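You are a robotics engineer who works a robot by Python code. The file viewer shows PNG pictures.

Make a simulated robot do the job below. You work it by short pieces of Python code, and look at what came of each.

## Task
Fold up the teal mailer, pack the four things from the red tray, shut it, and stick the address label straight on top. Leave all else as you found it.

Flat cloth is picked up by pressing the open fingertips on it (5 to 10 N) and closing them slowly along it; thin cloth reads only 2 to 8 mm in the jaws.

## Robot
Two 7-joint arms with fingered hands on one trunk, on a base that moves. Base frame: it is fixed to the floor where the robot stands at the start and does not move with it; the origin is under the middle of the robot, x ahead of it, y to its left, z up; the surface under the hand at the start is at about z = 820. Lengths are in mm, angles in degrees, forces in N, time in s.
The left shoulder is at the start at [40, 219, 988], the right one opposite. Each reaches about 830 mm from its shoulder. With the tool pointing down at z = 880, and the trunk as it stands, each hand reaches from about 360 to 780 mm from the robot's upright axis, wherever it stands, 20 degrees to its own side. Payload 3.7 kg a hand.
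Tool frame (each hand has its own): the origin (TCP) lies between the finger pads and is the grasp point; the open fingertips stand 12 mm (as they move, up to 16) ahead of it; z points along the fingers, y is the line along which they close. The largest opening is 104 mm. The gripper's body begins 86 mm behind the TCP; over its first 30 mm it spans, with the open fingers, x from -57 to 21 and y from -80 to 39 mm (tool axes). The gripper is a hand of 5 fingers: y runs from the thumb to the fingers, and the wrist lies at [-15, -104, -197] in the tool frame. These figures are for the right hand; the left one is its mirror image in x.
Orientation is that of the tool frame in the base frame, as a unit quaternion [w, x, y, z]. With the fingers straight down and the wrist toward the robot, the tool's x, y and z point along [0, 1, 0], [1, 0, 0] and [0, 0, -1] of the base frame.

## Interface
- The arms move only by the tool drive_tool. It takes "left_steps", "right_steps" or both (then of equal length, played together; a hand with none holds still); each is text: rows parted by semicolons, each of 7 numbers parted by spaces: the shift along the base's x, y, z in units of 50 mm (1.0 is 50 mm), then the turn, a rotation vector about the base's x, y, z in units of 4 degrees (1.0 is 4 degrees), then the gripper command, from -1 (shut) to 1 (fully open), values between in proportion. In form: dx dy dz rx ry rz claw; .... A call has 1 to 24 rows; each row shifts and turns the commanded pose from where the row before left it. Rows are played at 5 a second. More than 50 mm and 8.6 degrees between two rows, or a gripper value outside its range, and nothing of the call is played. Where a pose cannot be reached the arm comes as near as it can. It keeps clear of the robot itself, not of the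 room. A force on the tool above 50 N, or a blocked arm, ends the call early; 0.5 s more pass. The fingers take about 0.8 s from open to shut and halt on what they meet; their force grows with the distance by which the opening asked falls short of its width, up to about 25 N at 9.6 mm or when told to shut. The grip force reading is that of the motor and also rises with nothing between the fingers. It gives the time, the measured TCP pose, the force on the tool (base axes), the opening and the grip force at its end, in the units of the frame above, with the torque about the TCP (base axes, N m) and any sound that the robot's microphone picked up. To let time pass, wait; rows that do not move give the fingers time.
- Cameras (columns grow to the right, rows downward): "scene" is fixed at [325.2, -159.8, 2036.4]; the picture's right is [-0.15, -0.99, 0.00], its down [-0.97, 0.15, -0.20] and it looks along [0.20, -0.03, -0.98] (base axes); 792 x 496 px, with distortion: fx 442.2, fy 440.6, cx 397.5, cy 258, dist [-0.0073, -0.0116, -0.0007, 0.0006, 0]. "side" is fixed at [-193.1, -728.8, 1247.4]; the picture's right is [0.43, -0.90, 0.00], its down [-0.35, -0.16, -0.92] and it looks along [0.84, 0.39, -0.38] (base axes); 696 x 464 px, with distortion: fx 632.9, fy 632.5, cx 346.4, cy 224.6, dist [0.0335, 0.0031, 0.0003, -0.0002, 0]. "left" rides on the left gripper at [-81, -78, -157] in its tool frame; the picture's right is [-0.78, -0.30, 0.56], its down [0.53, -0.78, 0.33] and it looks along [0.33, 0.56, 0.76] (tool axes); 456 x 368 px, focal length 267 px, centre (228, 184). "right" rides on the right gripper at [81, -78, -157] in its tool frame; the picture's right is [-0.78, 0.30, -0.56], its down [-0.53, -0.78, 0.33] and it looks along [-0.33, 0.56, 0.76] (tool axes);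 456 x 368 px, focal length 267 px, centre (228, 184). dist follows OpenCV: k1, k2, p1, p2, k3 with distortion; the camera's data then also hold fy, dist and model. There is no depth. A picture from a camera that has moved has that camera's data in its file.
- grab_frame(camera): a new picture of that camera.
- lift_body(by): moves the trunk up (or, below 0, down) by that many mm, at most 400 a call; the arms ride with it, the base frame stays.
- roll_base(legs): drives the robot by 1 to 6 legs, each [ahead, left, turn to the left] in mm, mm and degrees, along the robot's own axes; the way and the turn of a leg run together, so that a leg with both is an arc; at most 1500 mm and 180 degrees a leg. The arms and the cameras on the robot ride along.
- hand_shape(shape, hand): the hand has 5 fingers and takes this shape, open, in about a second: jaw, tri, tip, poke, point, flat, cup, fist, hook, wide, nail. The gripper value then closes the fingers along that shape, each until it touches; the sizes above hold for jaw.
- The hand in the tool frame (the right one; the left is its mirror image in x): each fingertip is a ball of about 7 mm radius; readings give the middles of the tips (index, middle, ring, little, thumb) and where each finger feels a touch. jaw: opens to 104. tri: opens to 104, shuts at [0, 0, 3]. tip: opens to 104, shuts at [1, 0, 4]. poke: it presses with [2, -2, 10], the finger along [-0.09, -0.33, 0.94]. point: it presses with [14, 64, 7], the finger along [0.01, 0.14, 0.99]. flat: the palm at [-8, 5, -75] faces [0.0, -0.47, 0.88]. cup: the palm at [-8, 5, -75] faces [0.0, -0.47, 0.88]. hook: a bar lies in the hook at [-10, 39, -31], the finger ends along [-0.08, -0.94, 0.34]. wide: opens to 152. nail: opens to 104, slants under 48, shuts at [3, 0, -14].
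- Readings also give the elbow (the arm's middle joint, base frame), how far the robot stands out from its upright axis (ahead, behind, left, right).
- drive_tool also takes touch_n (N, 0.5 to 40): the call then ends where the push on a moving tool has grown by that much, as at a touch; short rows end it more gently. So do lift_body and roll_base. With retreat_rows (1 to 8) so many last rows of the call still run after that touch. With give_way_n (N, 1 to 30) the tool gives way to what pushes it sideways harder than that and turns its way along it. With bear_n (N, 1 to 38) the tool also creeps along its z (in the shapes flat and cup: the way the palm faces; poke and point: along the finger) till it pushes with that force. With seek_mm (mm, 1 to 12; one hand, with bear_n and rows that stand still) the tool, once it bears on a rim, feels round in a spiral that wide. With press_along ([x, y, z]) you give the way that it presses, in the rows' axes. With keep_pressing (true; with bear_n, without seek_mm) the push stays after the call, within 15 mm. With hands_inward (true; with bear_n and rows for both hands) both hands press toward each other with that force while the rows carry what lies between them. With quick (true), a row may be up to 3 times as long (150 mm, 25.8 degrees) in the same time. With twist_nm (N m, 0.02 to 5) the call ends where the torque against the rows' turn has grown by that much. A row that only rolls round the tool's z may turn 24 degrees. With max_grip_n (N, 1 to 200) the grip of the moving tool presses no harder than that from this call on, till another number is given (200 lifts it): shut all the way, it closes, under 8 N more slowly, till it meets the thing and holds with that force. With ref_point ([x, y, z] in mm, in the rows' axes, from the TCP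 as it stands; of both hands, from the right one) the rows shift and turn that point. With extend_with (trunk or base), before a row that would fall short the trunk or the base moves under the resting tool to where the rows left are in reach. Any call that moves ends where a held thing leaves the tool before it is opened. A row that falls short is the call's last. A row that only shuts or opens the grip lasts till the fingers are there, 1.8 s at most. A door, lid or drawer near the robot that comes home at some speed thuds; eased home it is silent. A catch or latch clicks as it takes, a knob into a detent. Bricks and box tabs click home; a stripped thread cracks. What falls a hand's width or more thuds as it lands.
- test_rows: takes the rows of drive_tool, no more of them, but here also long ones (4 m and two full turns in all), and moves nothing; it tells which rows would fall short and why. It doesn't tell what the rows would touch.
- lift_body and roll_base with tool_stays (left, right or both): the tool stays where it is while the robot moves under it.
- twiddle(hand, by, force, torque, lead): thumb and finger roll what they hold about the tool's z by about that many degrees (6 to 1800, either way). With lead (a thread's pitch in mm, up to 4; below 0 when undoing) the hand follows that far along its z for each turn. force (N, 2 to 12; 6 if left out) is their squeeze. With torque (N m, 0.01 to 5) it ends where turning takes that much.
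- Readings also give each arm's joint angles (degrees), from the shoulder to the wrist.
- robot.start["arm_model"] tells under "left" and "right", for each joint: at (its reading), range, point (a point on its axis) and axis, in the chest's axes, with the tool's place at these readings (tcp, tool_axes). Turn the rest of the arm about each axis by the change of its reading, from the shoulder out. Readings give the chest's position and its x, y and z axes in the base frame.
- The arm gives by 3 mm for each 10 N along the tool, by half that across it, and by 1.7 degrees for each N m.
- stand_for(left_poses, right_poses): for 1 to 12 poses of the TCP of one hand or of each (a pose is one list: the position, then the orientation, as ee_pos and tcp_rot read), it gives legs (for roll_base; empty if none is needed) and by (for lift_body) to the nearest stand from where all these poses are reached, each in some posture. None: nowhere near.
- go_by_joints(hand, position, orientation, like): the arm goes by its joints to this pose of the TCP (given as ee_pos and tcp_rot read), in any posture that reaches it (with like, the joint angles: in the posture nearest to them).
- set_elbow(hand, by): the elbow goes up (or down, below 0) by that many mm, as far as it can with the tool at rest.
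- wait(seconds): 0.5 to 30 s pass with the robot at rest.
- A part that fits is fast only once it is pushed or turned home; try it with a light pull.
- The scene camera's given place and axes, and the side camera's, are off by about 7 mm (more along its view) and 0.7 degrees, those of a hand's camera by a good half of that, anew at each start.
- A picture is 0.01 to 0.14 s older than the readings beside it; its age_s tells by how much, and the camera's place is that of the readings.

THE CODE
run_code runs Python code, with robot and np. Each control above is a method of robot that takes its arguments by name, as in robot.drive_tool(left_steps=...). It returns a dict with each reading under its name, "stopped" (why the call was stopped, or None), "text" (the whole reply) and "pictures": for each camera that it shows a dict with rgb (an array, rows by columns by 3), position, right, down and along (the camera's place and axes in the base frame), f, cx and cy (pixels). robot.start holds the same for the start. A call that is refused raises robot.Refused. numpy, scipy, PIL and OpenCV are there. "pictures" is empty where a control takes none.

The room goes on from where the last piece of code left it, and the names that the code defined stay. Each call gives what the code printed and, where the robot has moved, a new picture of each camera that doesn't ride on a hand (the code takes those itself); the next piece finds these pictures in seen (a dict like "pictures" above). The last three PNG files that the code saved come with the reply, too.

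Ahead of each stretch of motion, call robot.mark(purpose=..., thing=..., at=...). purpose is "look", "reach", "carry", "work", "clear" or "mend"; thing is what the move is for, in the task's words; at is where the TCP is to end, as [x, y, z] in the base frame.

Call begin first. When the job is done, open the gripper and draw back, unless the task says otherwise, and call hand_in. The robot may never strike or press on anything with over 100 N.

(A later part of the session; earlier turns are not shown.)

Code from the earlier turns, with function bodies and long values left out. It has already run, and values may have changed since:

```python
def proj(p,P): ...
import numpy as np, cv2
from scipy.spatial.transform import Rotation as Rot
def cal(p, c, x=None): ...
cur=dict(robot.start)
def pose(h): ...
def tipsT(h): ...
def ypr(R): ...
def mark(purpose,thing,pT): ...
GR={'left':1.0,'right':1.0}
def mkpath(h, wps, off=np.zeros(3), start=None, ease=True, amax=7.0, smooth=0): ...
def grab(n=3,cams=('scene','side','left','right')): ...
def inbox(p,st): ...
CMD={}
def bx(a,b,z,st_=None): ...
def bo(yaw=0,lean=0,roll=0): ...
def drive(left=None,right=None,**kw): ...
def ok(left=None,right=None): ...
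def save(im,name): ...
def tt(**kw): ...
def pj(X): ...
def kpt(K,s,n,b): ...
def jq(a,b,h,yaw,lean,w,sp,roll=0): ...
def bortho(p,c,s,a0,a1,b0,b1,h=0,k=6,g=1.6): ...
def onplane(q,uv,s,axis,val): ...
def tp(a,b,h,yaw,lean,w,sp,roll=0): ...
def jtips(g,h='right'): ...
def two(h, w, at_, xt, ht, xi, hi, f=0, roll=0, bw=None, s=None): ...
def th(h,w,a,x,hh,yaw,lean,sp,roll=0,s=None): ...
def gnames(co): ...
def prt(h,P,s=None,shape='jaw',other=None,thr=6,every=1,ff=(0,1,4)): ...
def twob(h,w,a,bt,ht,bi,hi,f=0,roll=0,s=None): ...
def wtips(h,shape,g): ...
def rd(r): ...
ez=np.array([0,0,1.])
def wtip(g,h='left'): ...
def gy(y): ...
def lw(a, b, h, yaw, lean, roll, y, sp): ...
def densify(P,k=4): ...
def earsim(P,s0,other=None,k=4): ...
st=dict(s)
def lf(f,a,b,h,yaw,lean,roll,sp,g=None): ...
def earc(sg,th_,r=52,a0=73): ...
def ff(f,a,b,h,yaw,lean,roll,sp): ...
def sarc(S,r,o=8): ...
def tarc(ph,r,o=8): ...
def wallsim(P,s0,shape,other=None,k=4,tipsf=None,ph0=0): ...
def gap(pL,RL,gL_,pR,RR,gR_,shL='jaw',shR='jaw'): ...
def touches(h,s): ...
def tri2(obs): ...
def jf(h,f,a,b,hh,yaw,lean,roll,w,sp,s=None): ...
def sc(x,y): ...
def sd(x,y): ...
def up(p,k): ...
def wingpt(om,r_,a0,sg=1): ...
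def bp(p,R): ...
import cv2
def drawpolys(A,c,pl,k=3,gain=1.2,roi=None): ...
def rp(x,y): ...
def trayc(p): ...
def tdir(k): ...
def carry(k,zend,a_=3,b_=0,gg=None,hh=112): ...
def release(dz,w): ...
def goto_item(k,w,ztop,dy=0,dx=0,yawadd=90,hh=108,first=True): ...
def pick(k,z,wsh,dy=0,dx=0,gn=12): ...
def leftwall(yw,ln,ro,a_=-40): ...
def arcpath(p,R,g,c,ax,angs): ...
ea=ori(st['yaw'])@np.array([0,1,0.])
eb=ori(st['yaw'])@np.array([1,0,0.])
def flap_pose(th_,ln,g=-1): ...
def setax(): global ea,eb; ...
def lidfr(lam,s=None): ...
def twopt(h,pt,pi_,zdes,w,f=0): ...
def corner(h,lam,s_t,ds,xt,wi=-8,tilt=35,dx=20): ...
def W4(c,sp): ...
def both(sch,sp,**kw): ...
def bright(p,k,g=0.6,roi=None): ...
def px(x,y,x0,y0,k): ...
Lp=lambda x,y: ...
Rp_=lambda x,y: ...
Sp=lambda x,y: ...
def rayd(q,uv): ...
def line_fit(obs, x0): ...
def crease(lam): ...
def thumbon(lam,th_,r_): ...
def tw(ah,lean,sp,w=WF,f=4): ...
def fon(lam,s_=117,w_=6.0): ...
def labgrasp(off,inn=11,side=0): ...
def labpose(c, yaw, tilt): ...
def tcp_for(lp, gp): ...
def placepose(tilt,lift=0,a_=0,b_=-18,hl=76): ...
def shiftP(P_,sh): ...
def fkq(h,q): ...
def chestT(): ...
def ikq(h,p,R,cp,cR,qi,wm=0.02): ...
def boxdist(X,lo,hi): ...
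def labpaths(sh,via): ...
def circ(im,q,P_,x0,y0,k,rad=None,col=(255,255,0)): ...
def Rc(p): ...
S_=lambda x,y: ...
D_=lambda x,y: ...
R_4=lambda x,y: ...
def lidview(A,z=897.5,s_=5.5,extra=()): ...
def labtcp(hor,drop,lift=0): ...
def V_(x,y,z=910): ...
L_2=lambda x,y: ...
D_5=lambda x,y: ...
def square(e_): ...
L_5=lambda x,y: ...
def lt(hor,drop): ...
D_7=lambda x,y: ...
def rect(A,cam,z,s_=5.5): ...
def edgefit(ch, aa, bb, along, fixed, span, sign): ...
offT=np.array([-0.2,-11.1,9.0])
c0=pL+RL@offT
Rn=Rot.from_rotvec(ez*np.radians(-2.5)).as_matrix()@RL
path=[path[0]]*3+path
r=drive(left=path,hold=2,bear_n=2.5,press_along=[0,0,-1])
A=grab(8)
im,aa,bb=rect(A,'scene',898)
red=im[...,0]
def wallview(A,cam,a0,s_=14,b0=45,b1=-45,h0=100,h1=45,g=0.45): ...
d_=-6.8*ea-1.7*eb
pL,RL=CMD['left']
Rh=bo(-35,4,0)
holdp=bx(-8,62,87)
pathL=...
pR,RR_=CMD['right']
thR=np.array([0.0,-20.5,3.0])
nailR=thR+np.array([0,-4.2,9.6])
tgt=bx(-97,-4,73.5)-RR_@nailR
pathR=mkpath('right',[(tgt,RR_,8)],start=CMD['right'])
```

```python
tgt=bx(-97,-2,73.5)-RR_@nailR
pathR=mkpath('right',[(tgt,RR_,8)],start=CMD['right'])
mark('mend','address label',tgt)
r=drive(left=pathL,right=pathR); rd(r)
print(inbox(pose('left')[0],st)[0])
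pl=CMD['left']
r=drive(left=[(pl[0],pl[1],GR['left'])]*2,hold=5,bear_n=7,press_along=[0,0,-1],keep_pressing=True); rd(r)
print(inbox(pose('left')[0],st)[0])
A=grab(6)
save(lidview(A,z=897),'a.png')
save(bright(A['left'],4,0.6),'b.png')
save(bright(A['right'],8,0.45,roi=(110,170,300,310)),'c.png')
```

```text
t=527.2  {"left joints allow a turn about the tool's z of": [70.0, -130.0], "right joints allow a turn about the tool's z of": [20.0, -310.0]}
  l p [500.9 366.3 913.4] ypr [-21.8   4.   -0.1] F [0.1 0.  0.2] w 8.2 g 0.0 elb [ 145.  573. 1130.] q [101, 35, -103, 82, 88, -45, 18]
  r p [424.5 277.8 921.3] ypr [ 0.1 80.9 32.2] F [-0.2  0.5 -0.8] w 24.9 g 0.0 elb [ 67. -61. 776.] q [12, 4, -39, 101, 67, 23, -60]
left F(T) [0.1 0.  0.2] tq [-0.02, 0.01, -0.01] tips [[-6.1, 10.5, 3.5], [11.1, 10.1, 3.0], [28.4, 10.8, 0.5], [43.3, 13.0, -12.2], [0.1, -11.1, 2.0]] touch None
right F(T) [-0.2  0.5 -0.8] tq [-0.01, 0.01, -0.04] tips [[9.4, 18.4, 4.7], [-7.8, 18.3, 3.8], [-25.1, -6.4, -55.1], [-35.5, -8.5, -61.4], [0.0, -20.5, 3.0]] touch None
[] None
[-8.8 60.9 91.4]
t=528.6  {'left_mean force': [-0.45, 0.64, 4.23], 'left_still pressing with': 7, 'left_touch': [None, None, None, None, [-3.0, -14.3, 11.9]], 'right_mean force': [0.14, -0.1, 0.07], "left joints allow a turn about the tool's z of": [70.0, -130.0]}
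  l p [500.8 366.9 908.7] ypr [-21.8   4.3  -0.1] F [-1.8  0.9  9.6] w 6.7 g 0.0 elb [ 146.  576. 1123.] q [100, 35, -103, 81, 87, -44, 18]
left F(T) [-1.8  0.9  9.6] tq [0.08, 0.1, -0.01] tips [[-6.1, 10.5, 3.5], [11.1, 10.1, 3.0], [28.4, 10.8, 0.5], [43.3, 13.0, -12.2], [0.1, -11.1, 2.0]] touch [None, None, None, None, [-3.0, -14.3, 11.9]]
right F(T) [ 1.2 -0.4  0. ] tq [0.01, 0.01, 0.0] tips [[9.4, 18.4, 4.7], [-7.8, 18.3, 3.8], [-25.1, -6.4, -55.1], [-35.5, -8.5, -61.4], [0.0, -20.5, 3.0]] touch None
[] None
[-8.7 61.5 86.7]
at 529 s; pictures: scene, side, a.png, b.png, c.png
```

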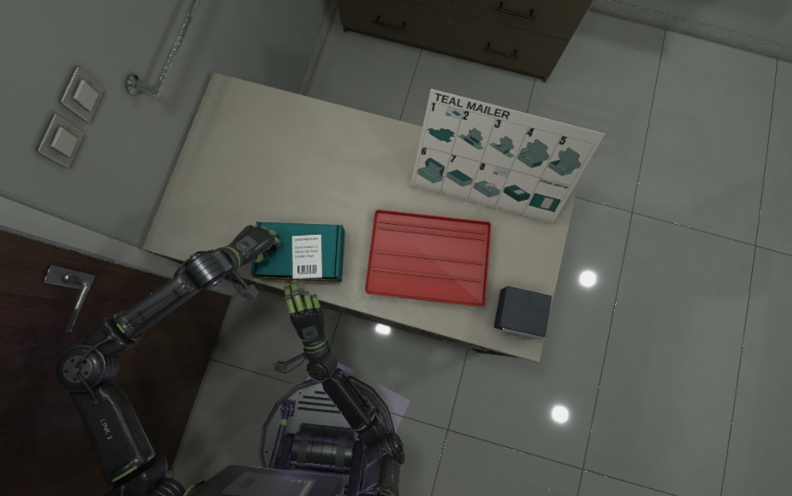

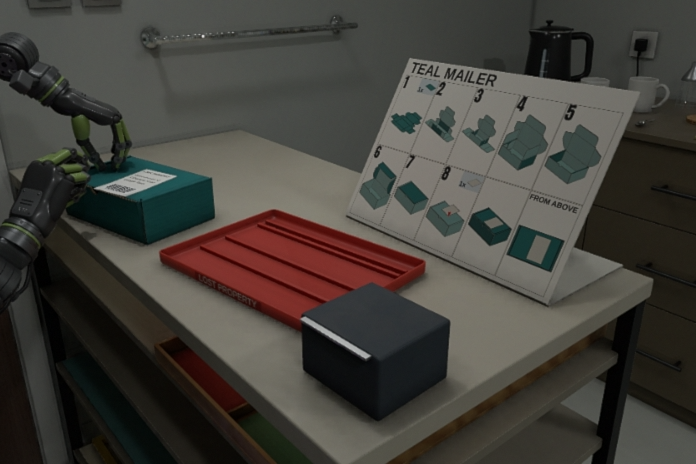

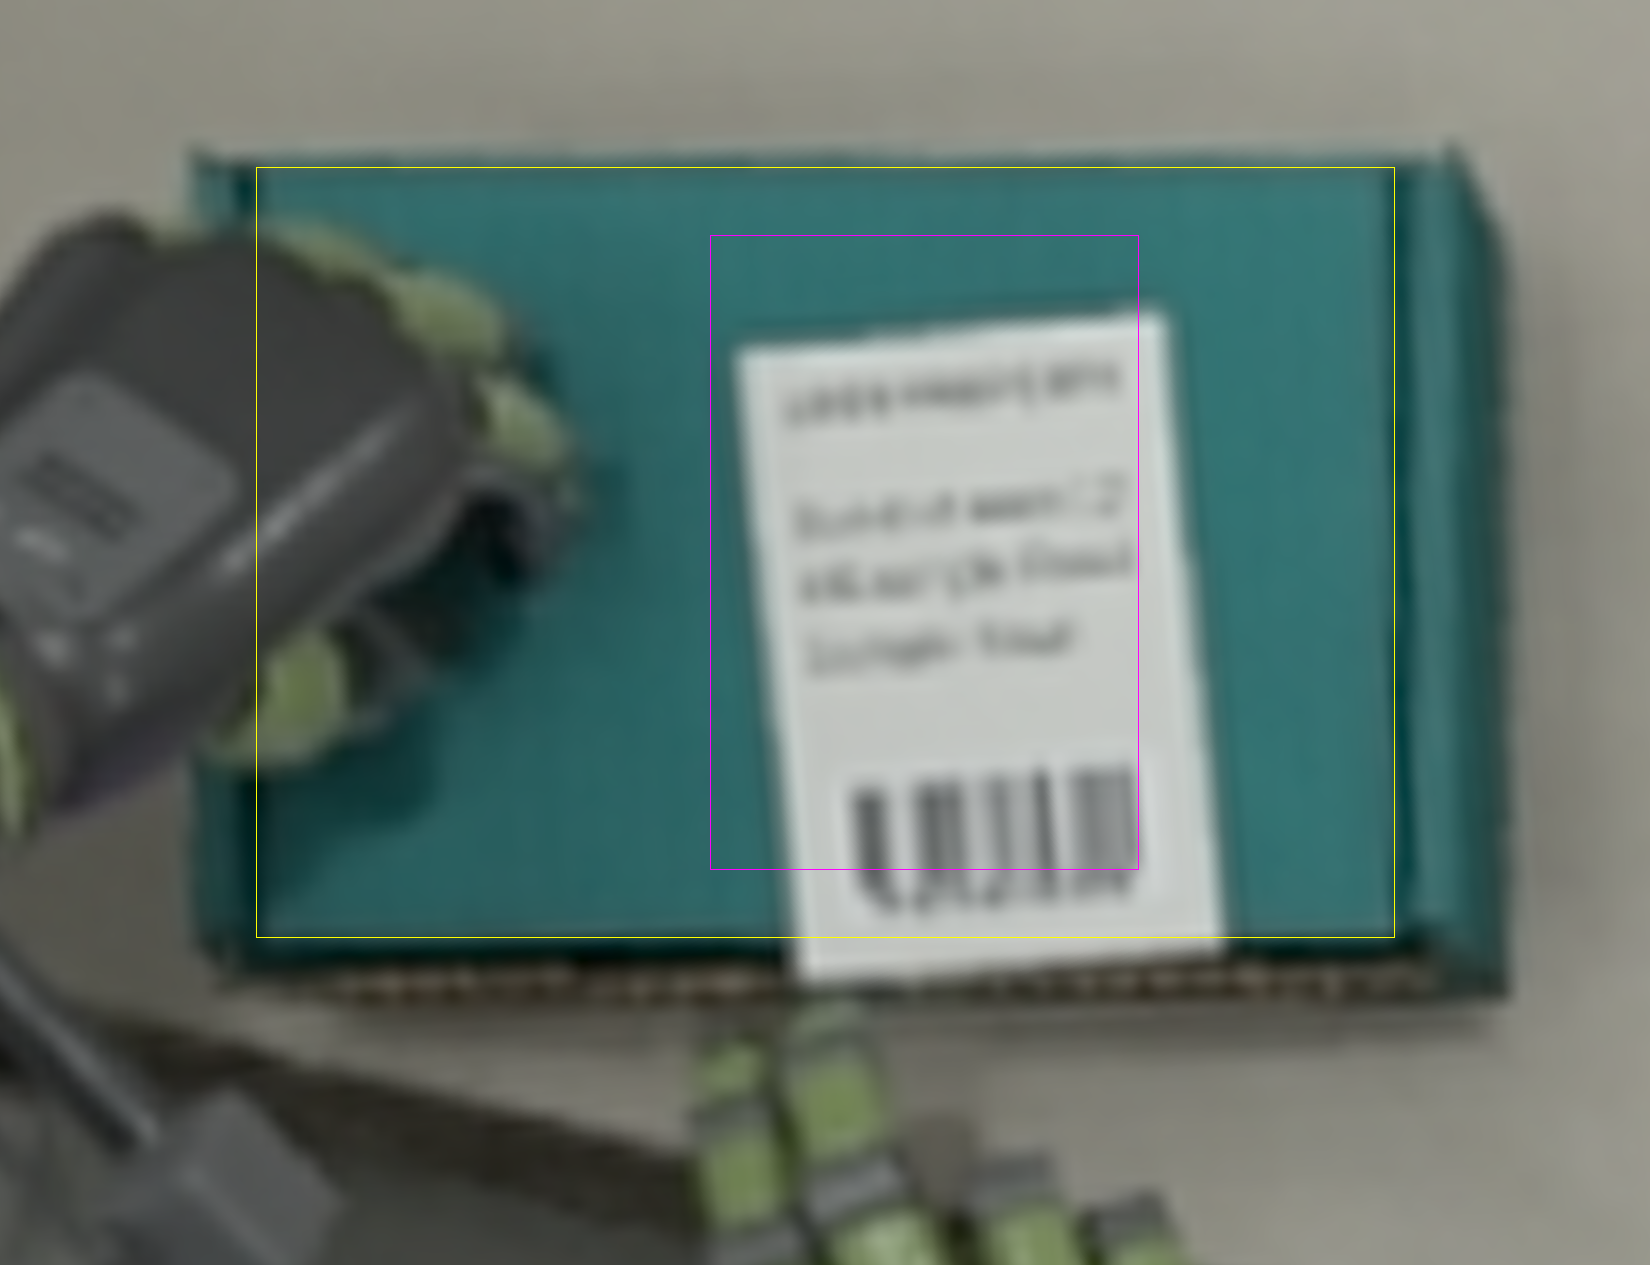

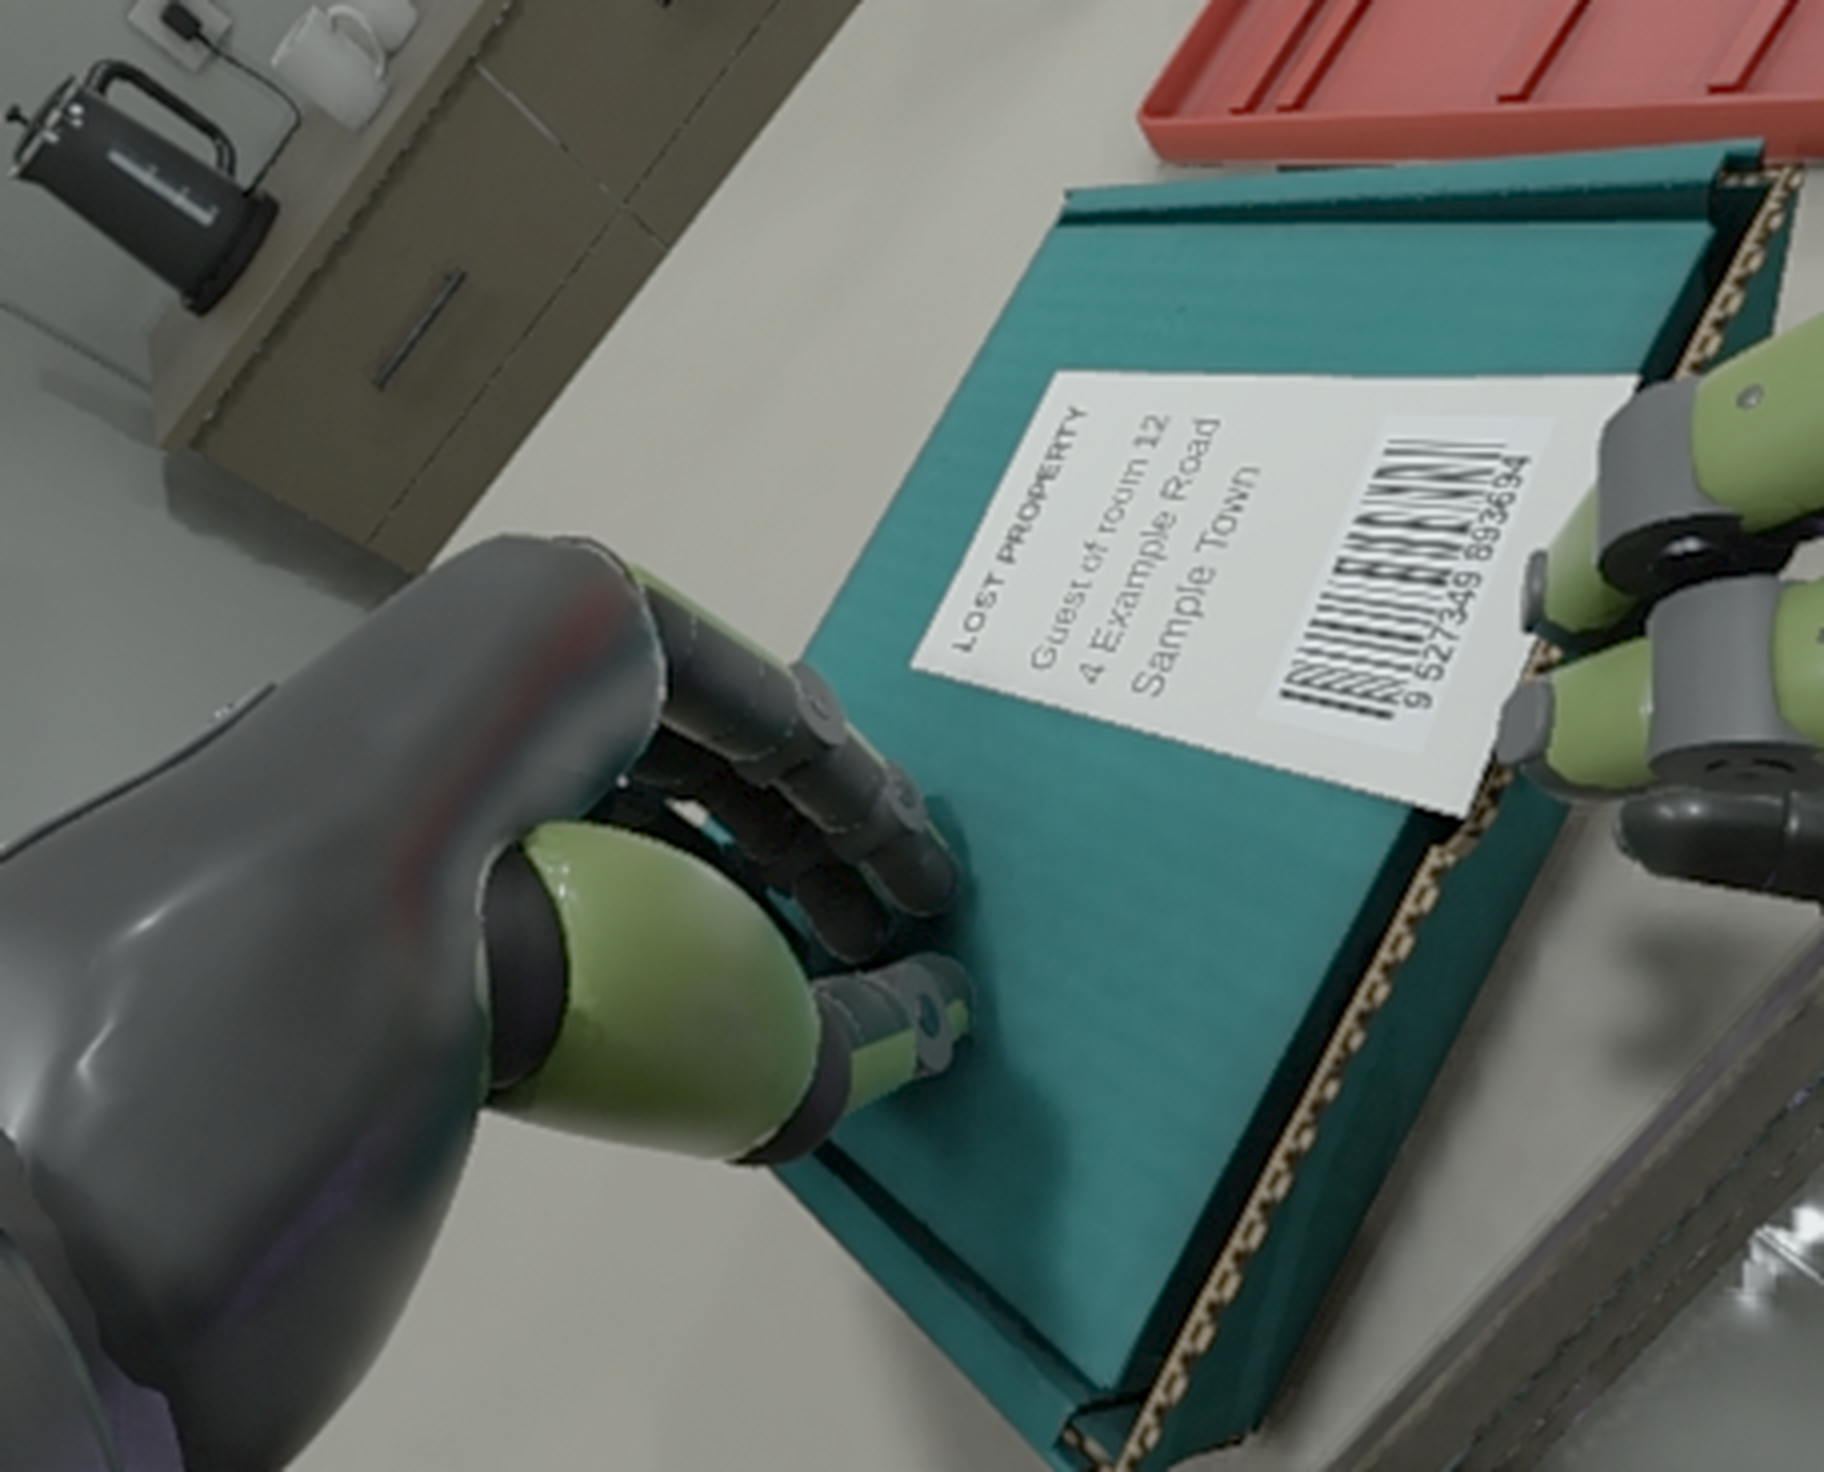

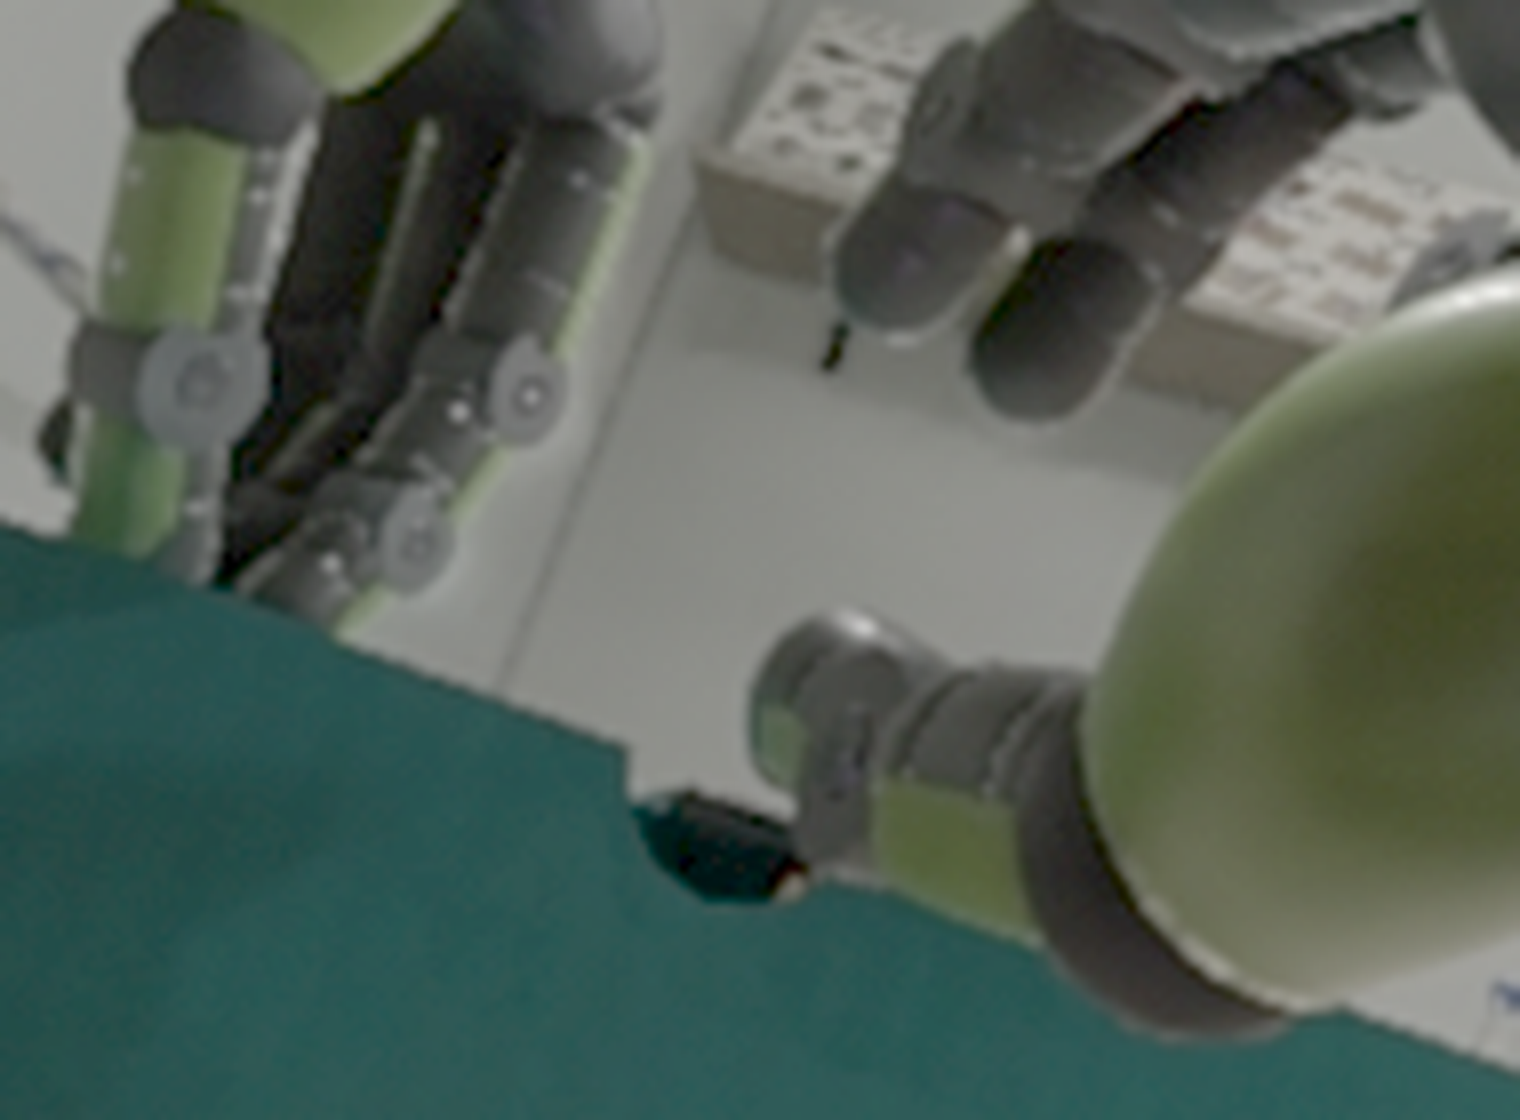

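```python
q=cal(A['right'],'right'); T_=tipsT('right')
print('proj tips',proj(q,T_[[0,1,4]]).round(1), inbox(T_[4],st)[0])
pR,RR_m=pose('right'); print('nail',inbox(pR+RR_m@nailR,st)[0],proj(q,(pR+RR_m@nailR)[None]).round(1))
im=wallview(A,'right',-81.5,b0=40,b1=-40,h0=100,h1=50,s_=16)
save(im,'a.png')
ql=cal(A['left'],'left'); print('left proj of right tips',proj(ql,T_[[0,1,4]]).round(1)*4, 'own',proj(ql,tipsT('left')[[0,1,4]]).round(1)*4)
im=bright(A['right'],10,0.45,roi=(170,190,260,300)).copy()
for p_ in proj(q,T_[[0,1,4]]): cv2.circle(im,(int((p_[0]+0.5-170)*10),int((p_[1]+0.5-190)*10)),int(267*7/192*10),(255,255,0),1)
save(im,'b.png')
save(bright(A['left'],14,0.55,roi=(340,150,456,240)),'c.png')
```

```text
proj tips [[219.5 203.1]
 [237.6 214.2]
 [214.  256.3]] [-104.2   -6.2   79. ]
nail [-95.9  -2.9  73.5] [[204.9 263.6]]
left proj of right tips [[1587.2  741.6]
 [1608.4  602.4]
 [1690.4  816.4]] own [[928.8 876.8]
 [857.6 922.4]
 [934.  996.8]]
at 529 s; pictures: a.png, b.png, c.png
```

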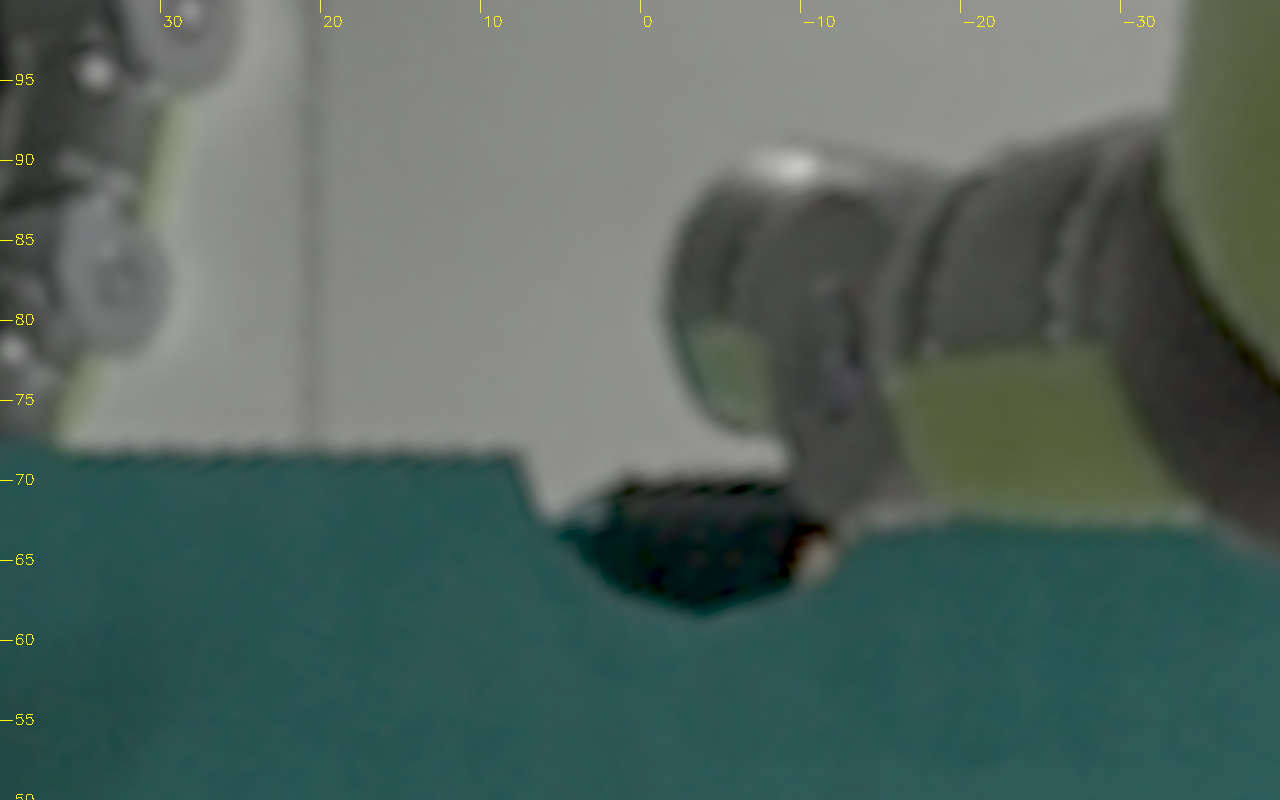

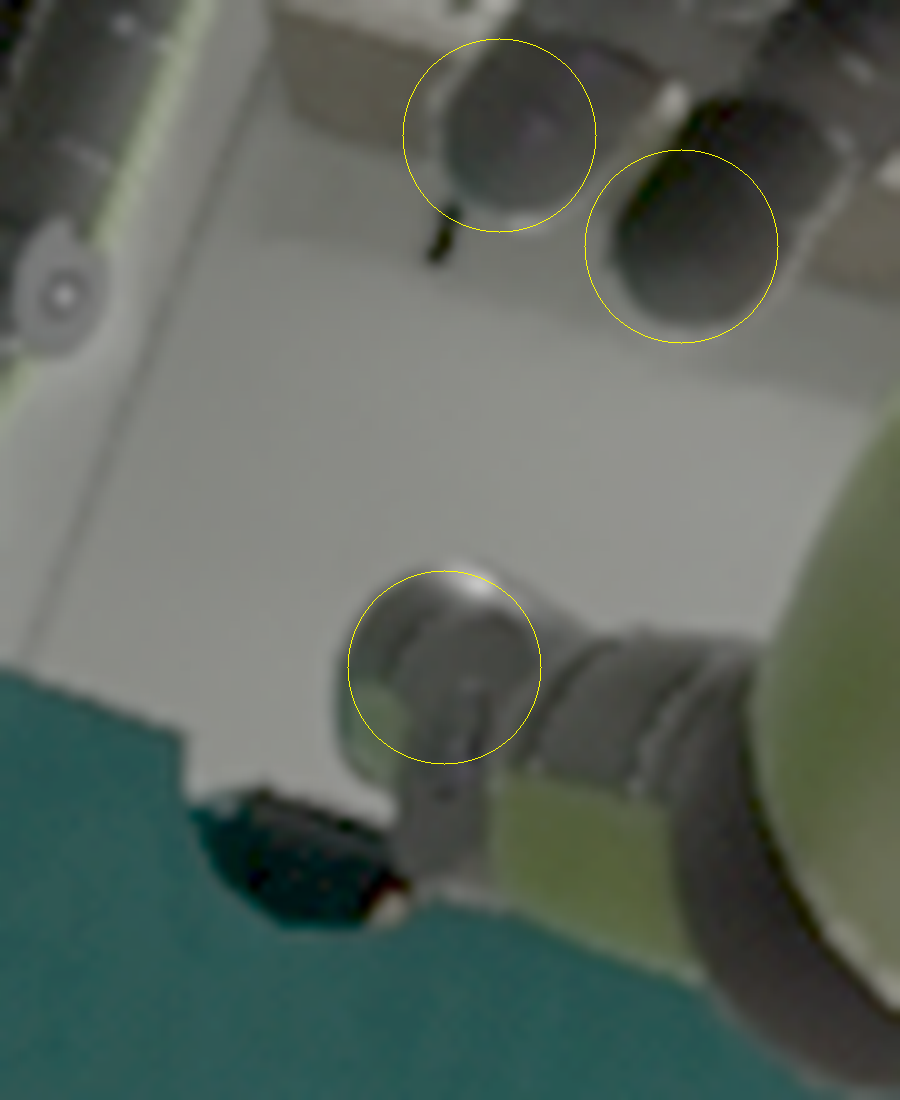

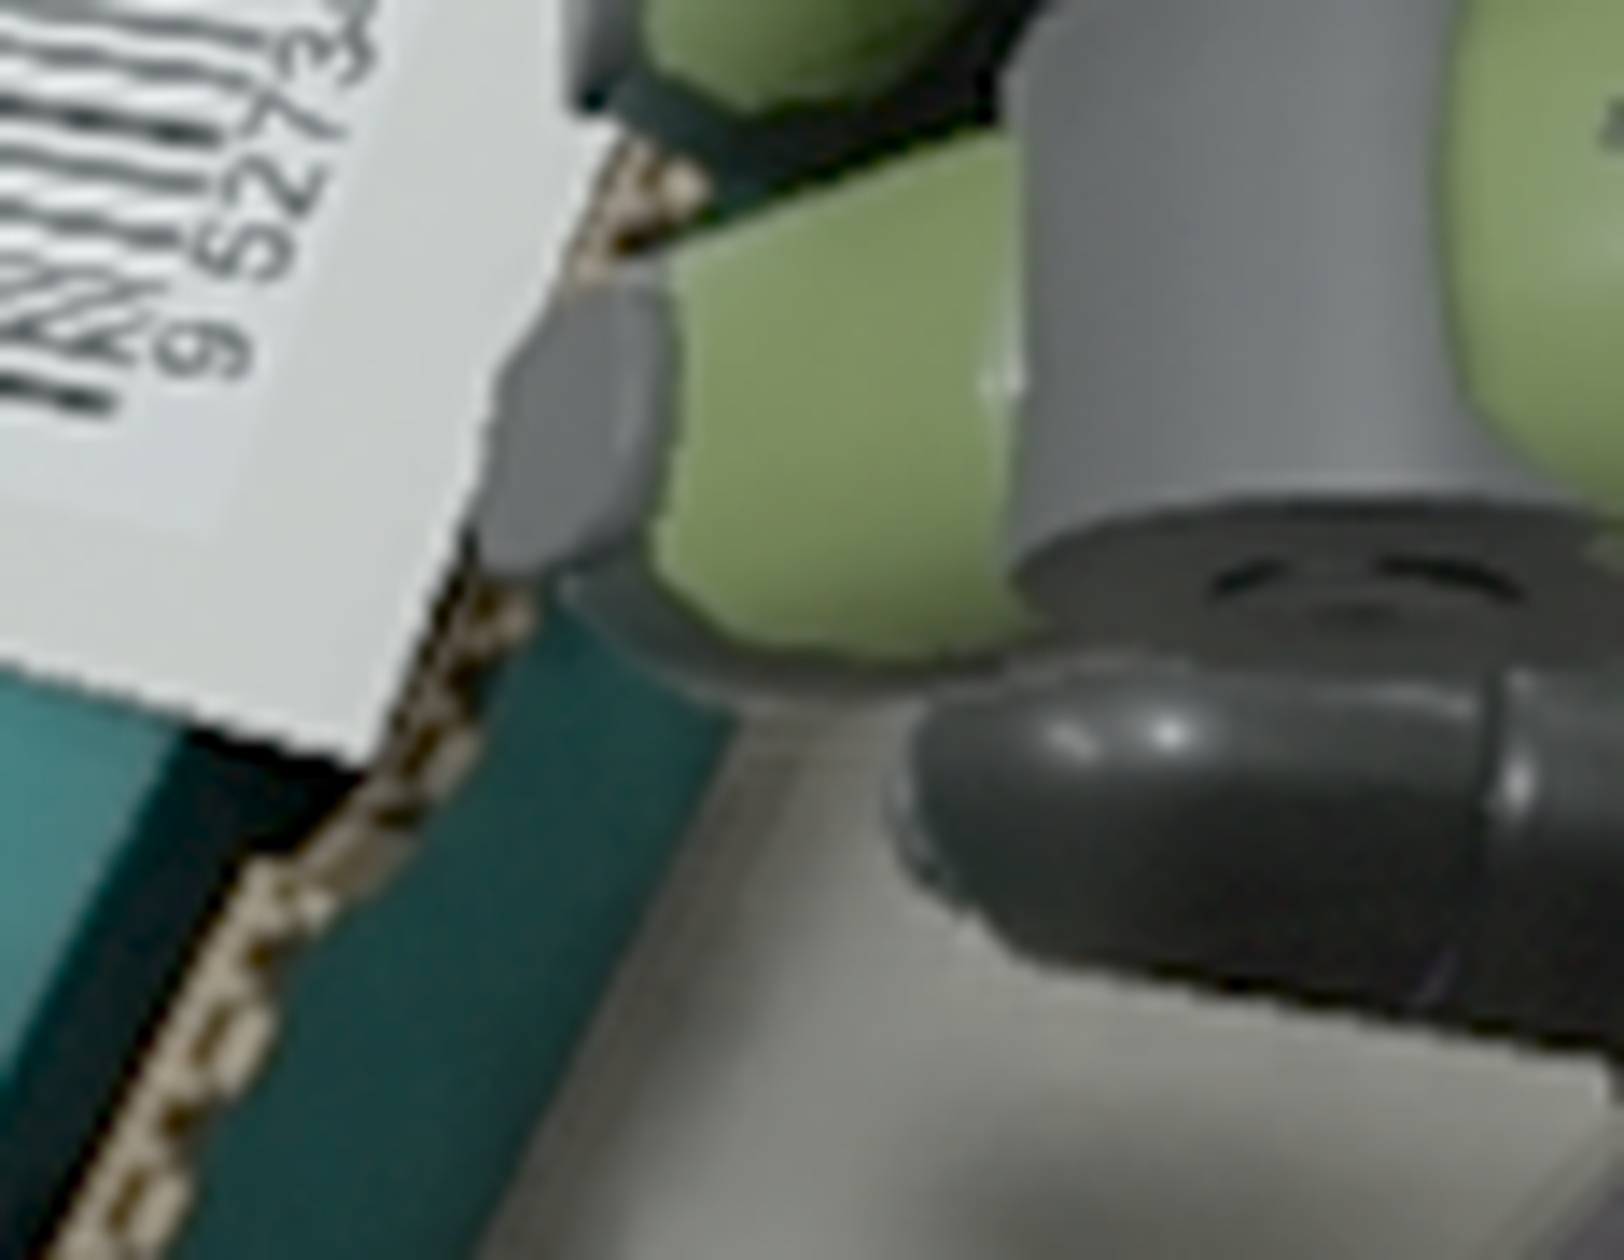

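```python
def nl(a,b,h): return bx(a,b,h)-RR_@nailR
def nailpos(): p,R=pose('right'); return inbox(p+R@(np.array(cur['right_fingertips'][4])+np.array([0,-4.2,9.6])),st)[0].round(1)
path=mkpath('right',[(nl(-88,-2.5,66.5),RR_,5)],start=CMD['right'])
p2=mkpath('right',[(nl(-76,-2.5,66.5),RR_,1.2)],start=(path[-1][0],RR_),ease=False)
print(ok(right=path+p2[1:]))
mark('mend','address label',p2[-1][0])
r=drive(right=path); print(nailpos())
r=drive(right=p2,touch_n=2.0); rd(r); print(nailpos())
A=grab(6)
save(lidview(A,z=896),'a.png')
save(bright(A['left'],8,0.55,roi=(220,70,456,260)),'b.png')
save(wallview(A,'right',-81.5,b0=40,b1=-40,h0=100,h1=50,s_=16),'c.png')
```

```text
True
t=529.8  {'left_still pressing with': 7, 'left_touch': [None, None, None, None, [-3.2, -13.9, 12.3]], "right joints allow a turn about the tool's z of": [30.0, -320.0]}
  r p [430.9 278.9 915.8] ypr [ 0.1 80.9 32.2] F [-0.8  1.  -0.3] w 24.9 g 0.0 elb [ 81. -63. 776.] q [14, 4, -40, 98, 66, 25, -57]
[-88.8  -3.2  67.7]
t=532.6 STOP: stopped in row 10 (right hand): the force on the tool changed by as much as was asked; the commanded pose now lies on the row's line, as far along as the tool got {'left_still pressing with': 7, 'left_touch': [None, None, None, None, [-3.1, -14.7, 12.7]], 'right_touch': [None, None, None, None, [-1.7, -19.0, 10.5]], "right joints allow a turn about the tool's z of": [20.0, -320.0], 'stopped in row 10 (right hand)': "the force on the tool changed by as much as was asked; the commanded pose now lies on the row's line, as far along as the tool got"}
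  r p [442.5 282.4 915.1] ypr [ 0.2 80.7 32.2] F [-1.6 -0.4 -0.3] w 24.9 g 0.1 elb [ 90. -61. 782.] q [16, 4, -40, 96, 66, 25, -55]
left F(T) [0.9 1.7 6.2] tq [0.05, 0.05, -0.02] tips [[-6.1, 10.5, 3.5], [11.1, 10.1, 3.0], [28.4, 10.8, 0.5], [43.3, 13.0, -12.2], [0.1, -11.1, 2.0]] touch [None, None, None, None, [-3.1, -14.7, 12.7]]
right F(T) [-1.6 -0.4 -0.3] tq [0.01, 0.07, 0.01] tips [[9.4, 18.4, 4.7], [-7.8, 18.3, 3.8], [-25.1, -6.4, -55.1], [-35.5, -8.5, -61.4], [0.0, -20.5, 3.0]] touch [None, None, None, None, [-1.7, -19.0, 10.5]]
[] stopped in row 10 (right hand): the force on the tool changed by as much as was asked; the commanded pose now lies on the row's line, as far along as the tool got
[-76.8  -2.4  67. ]
at 533 s; pictures: scene, side, a.png, b.png, c.png
```

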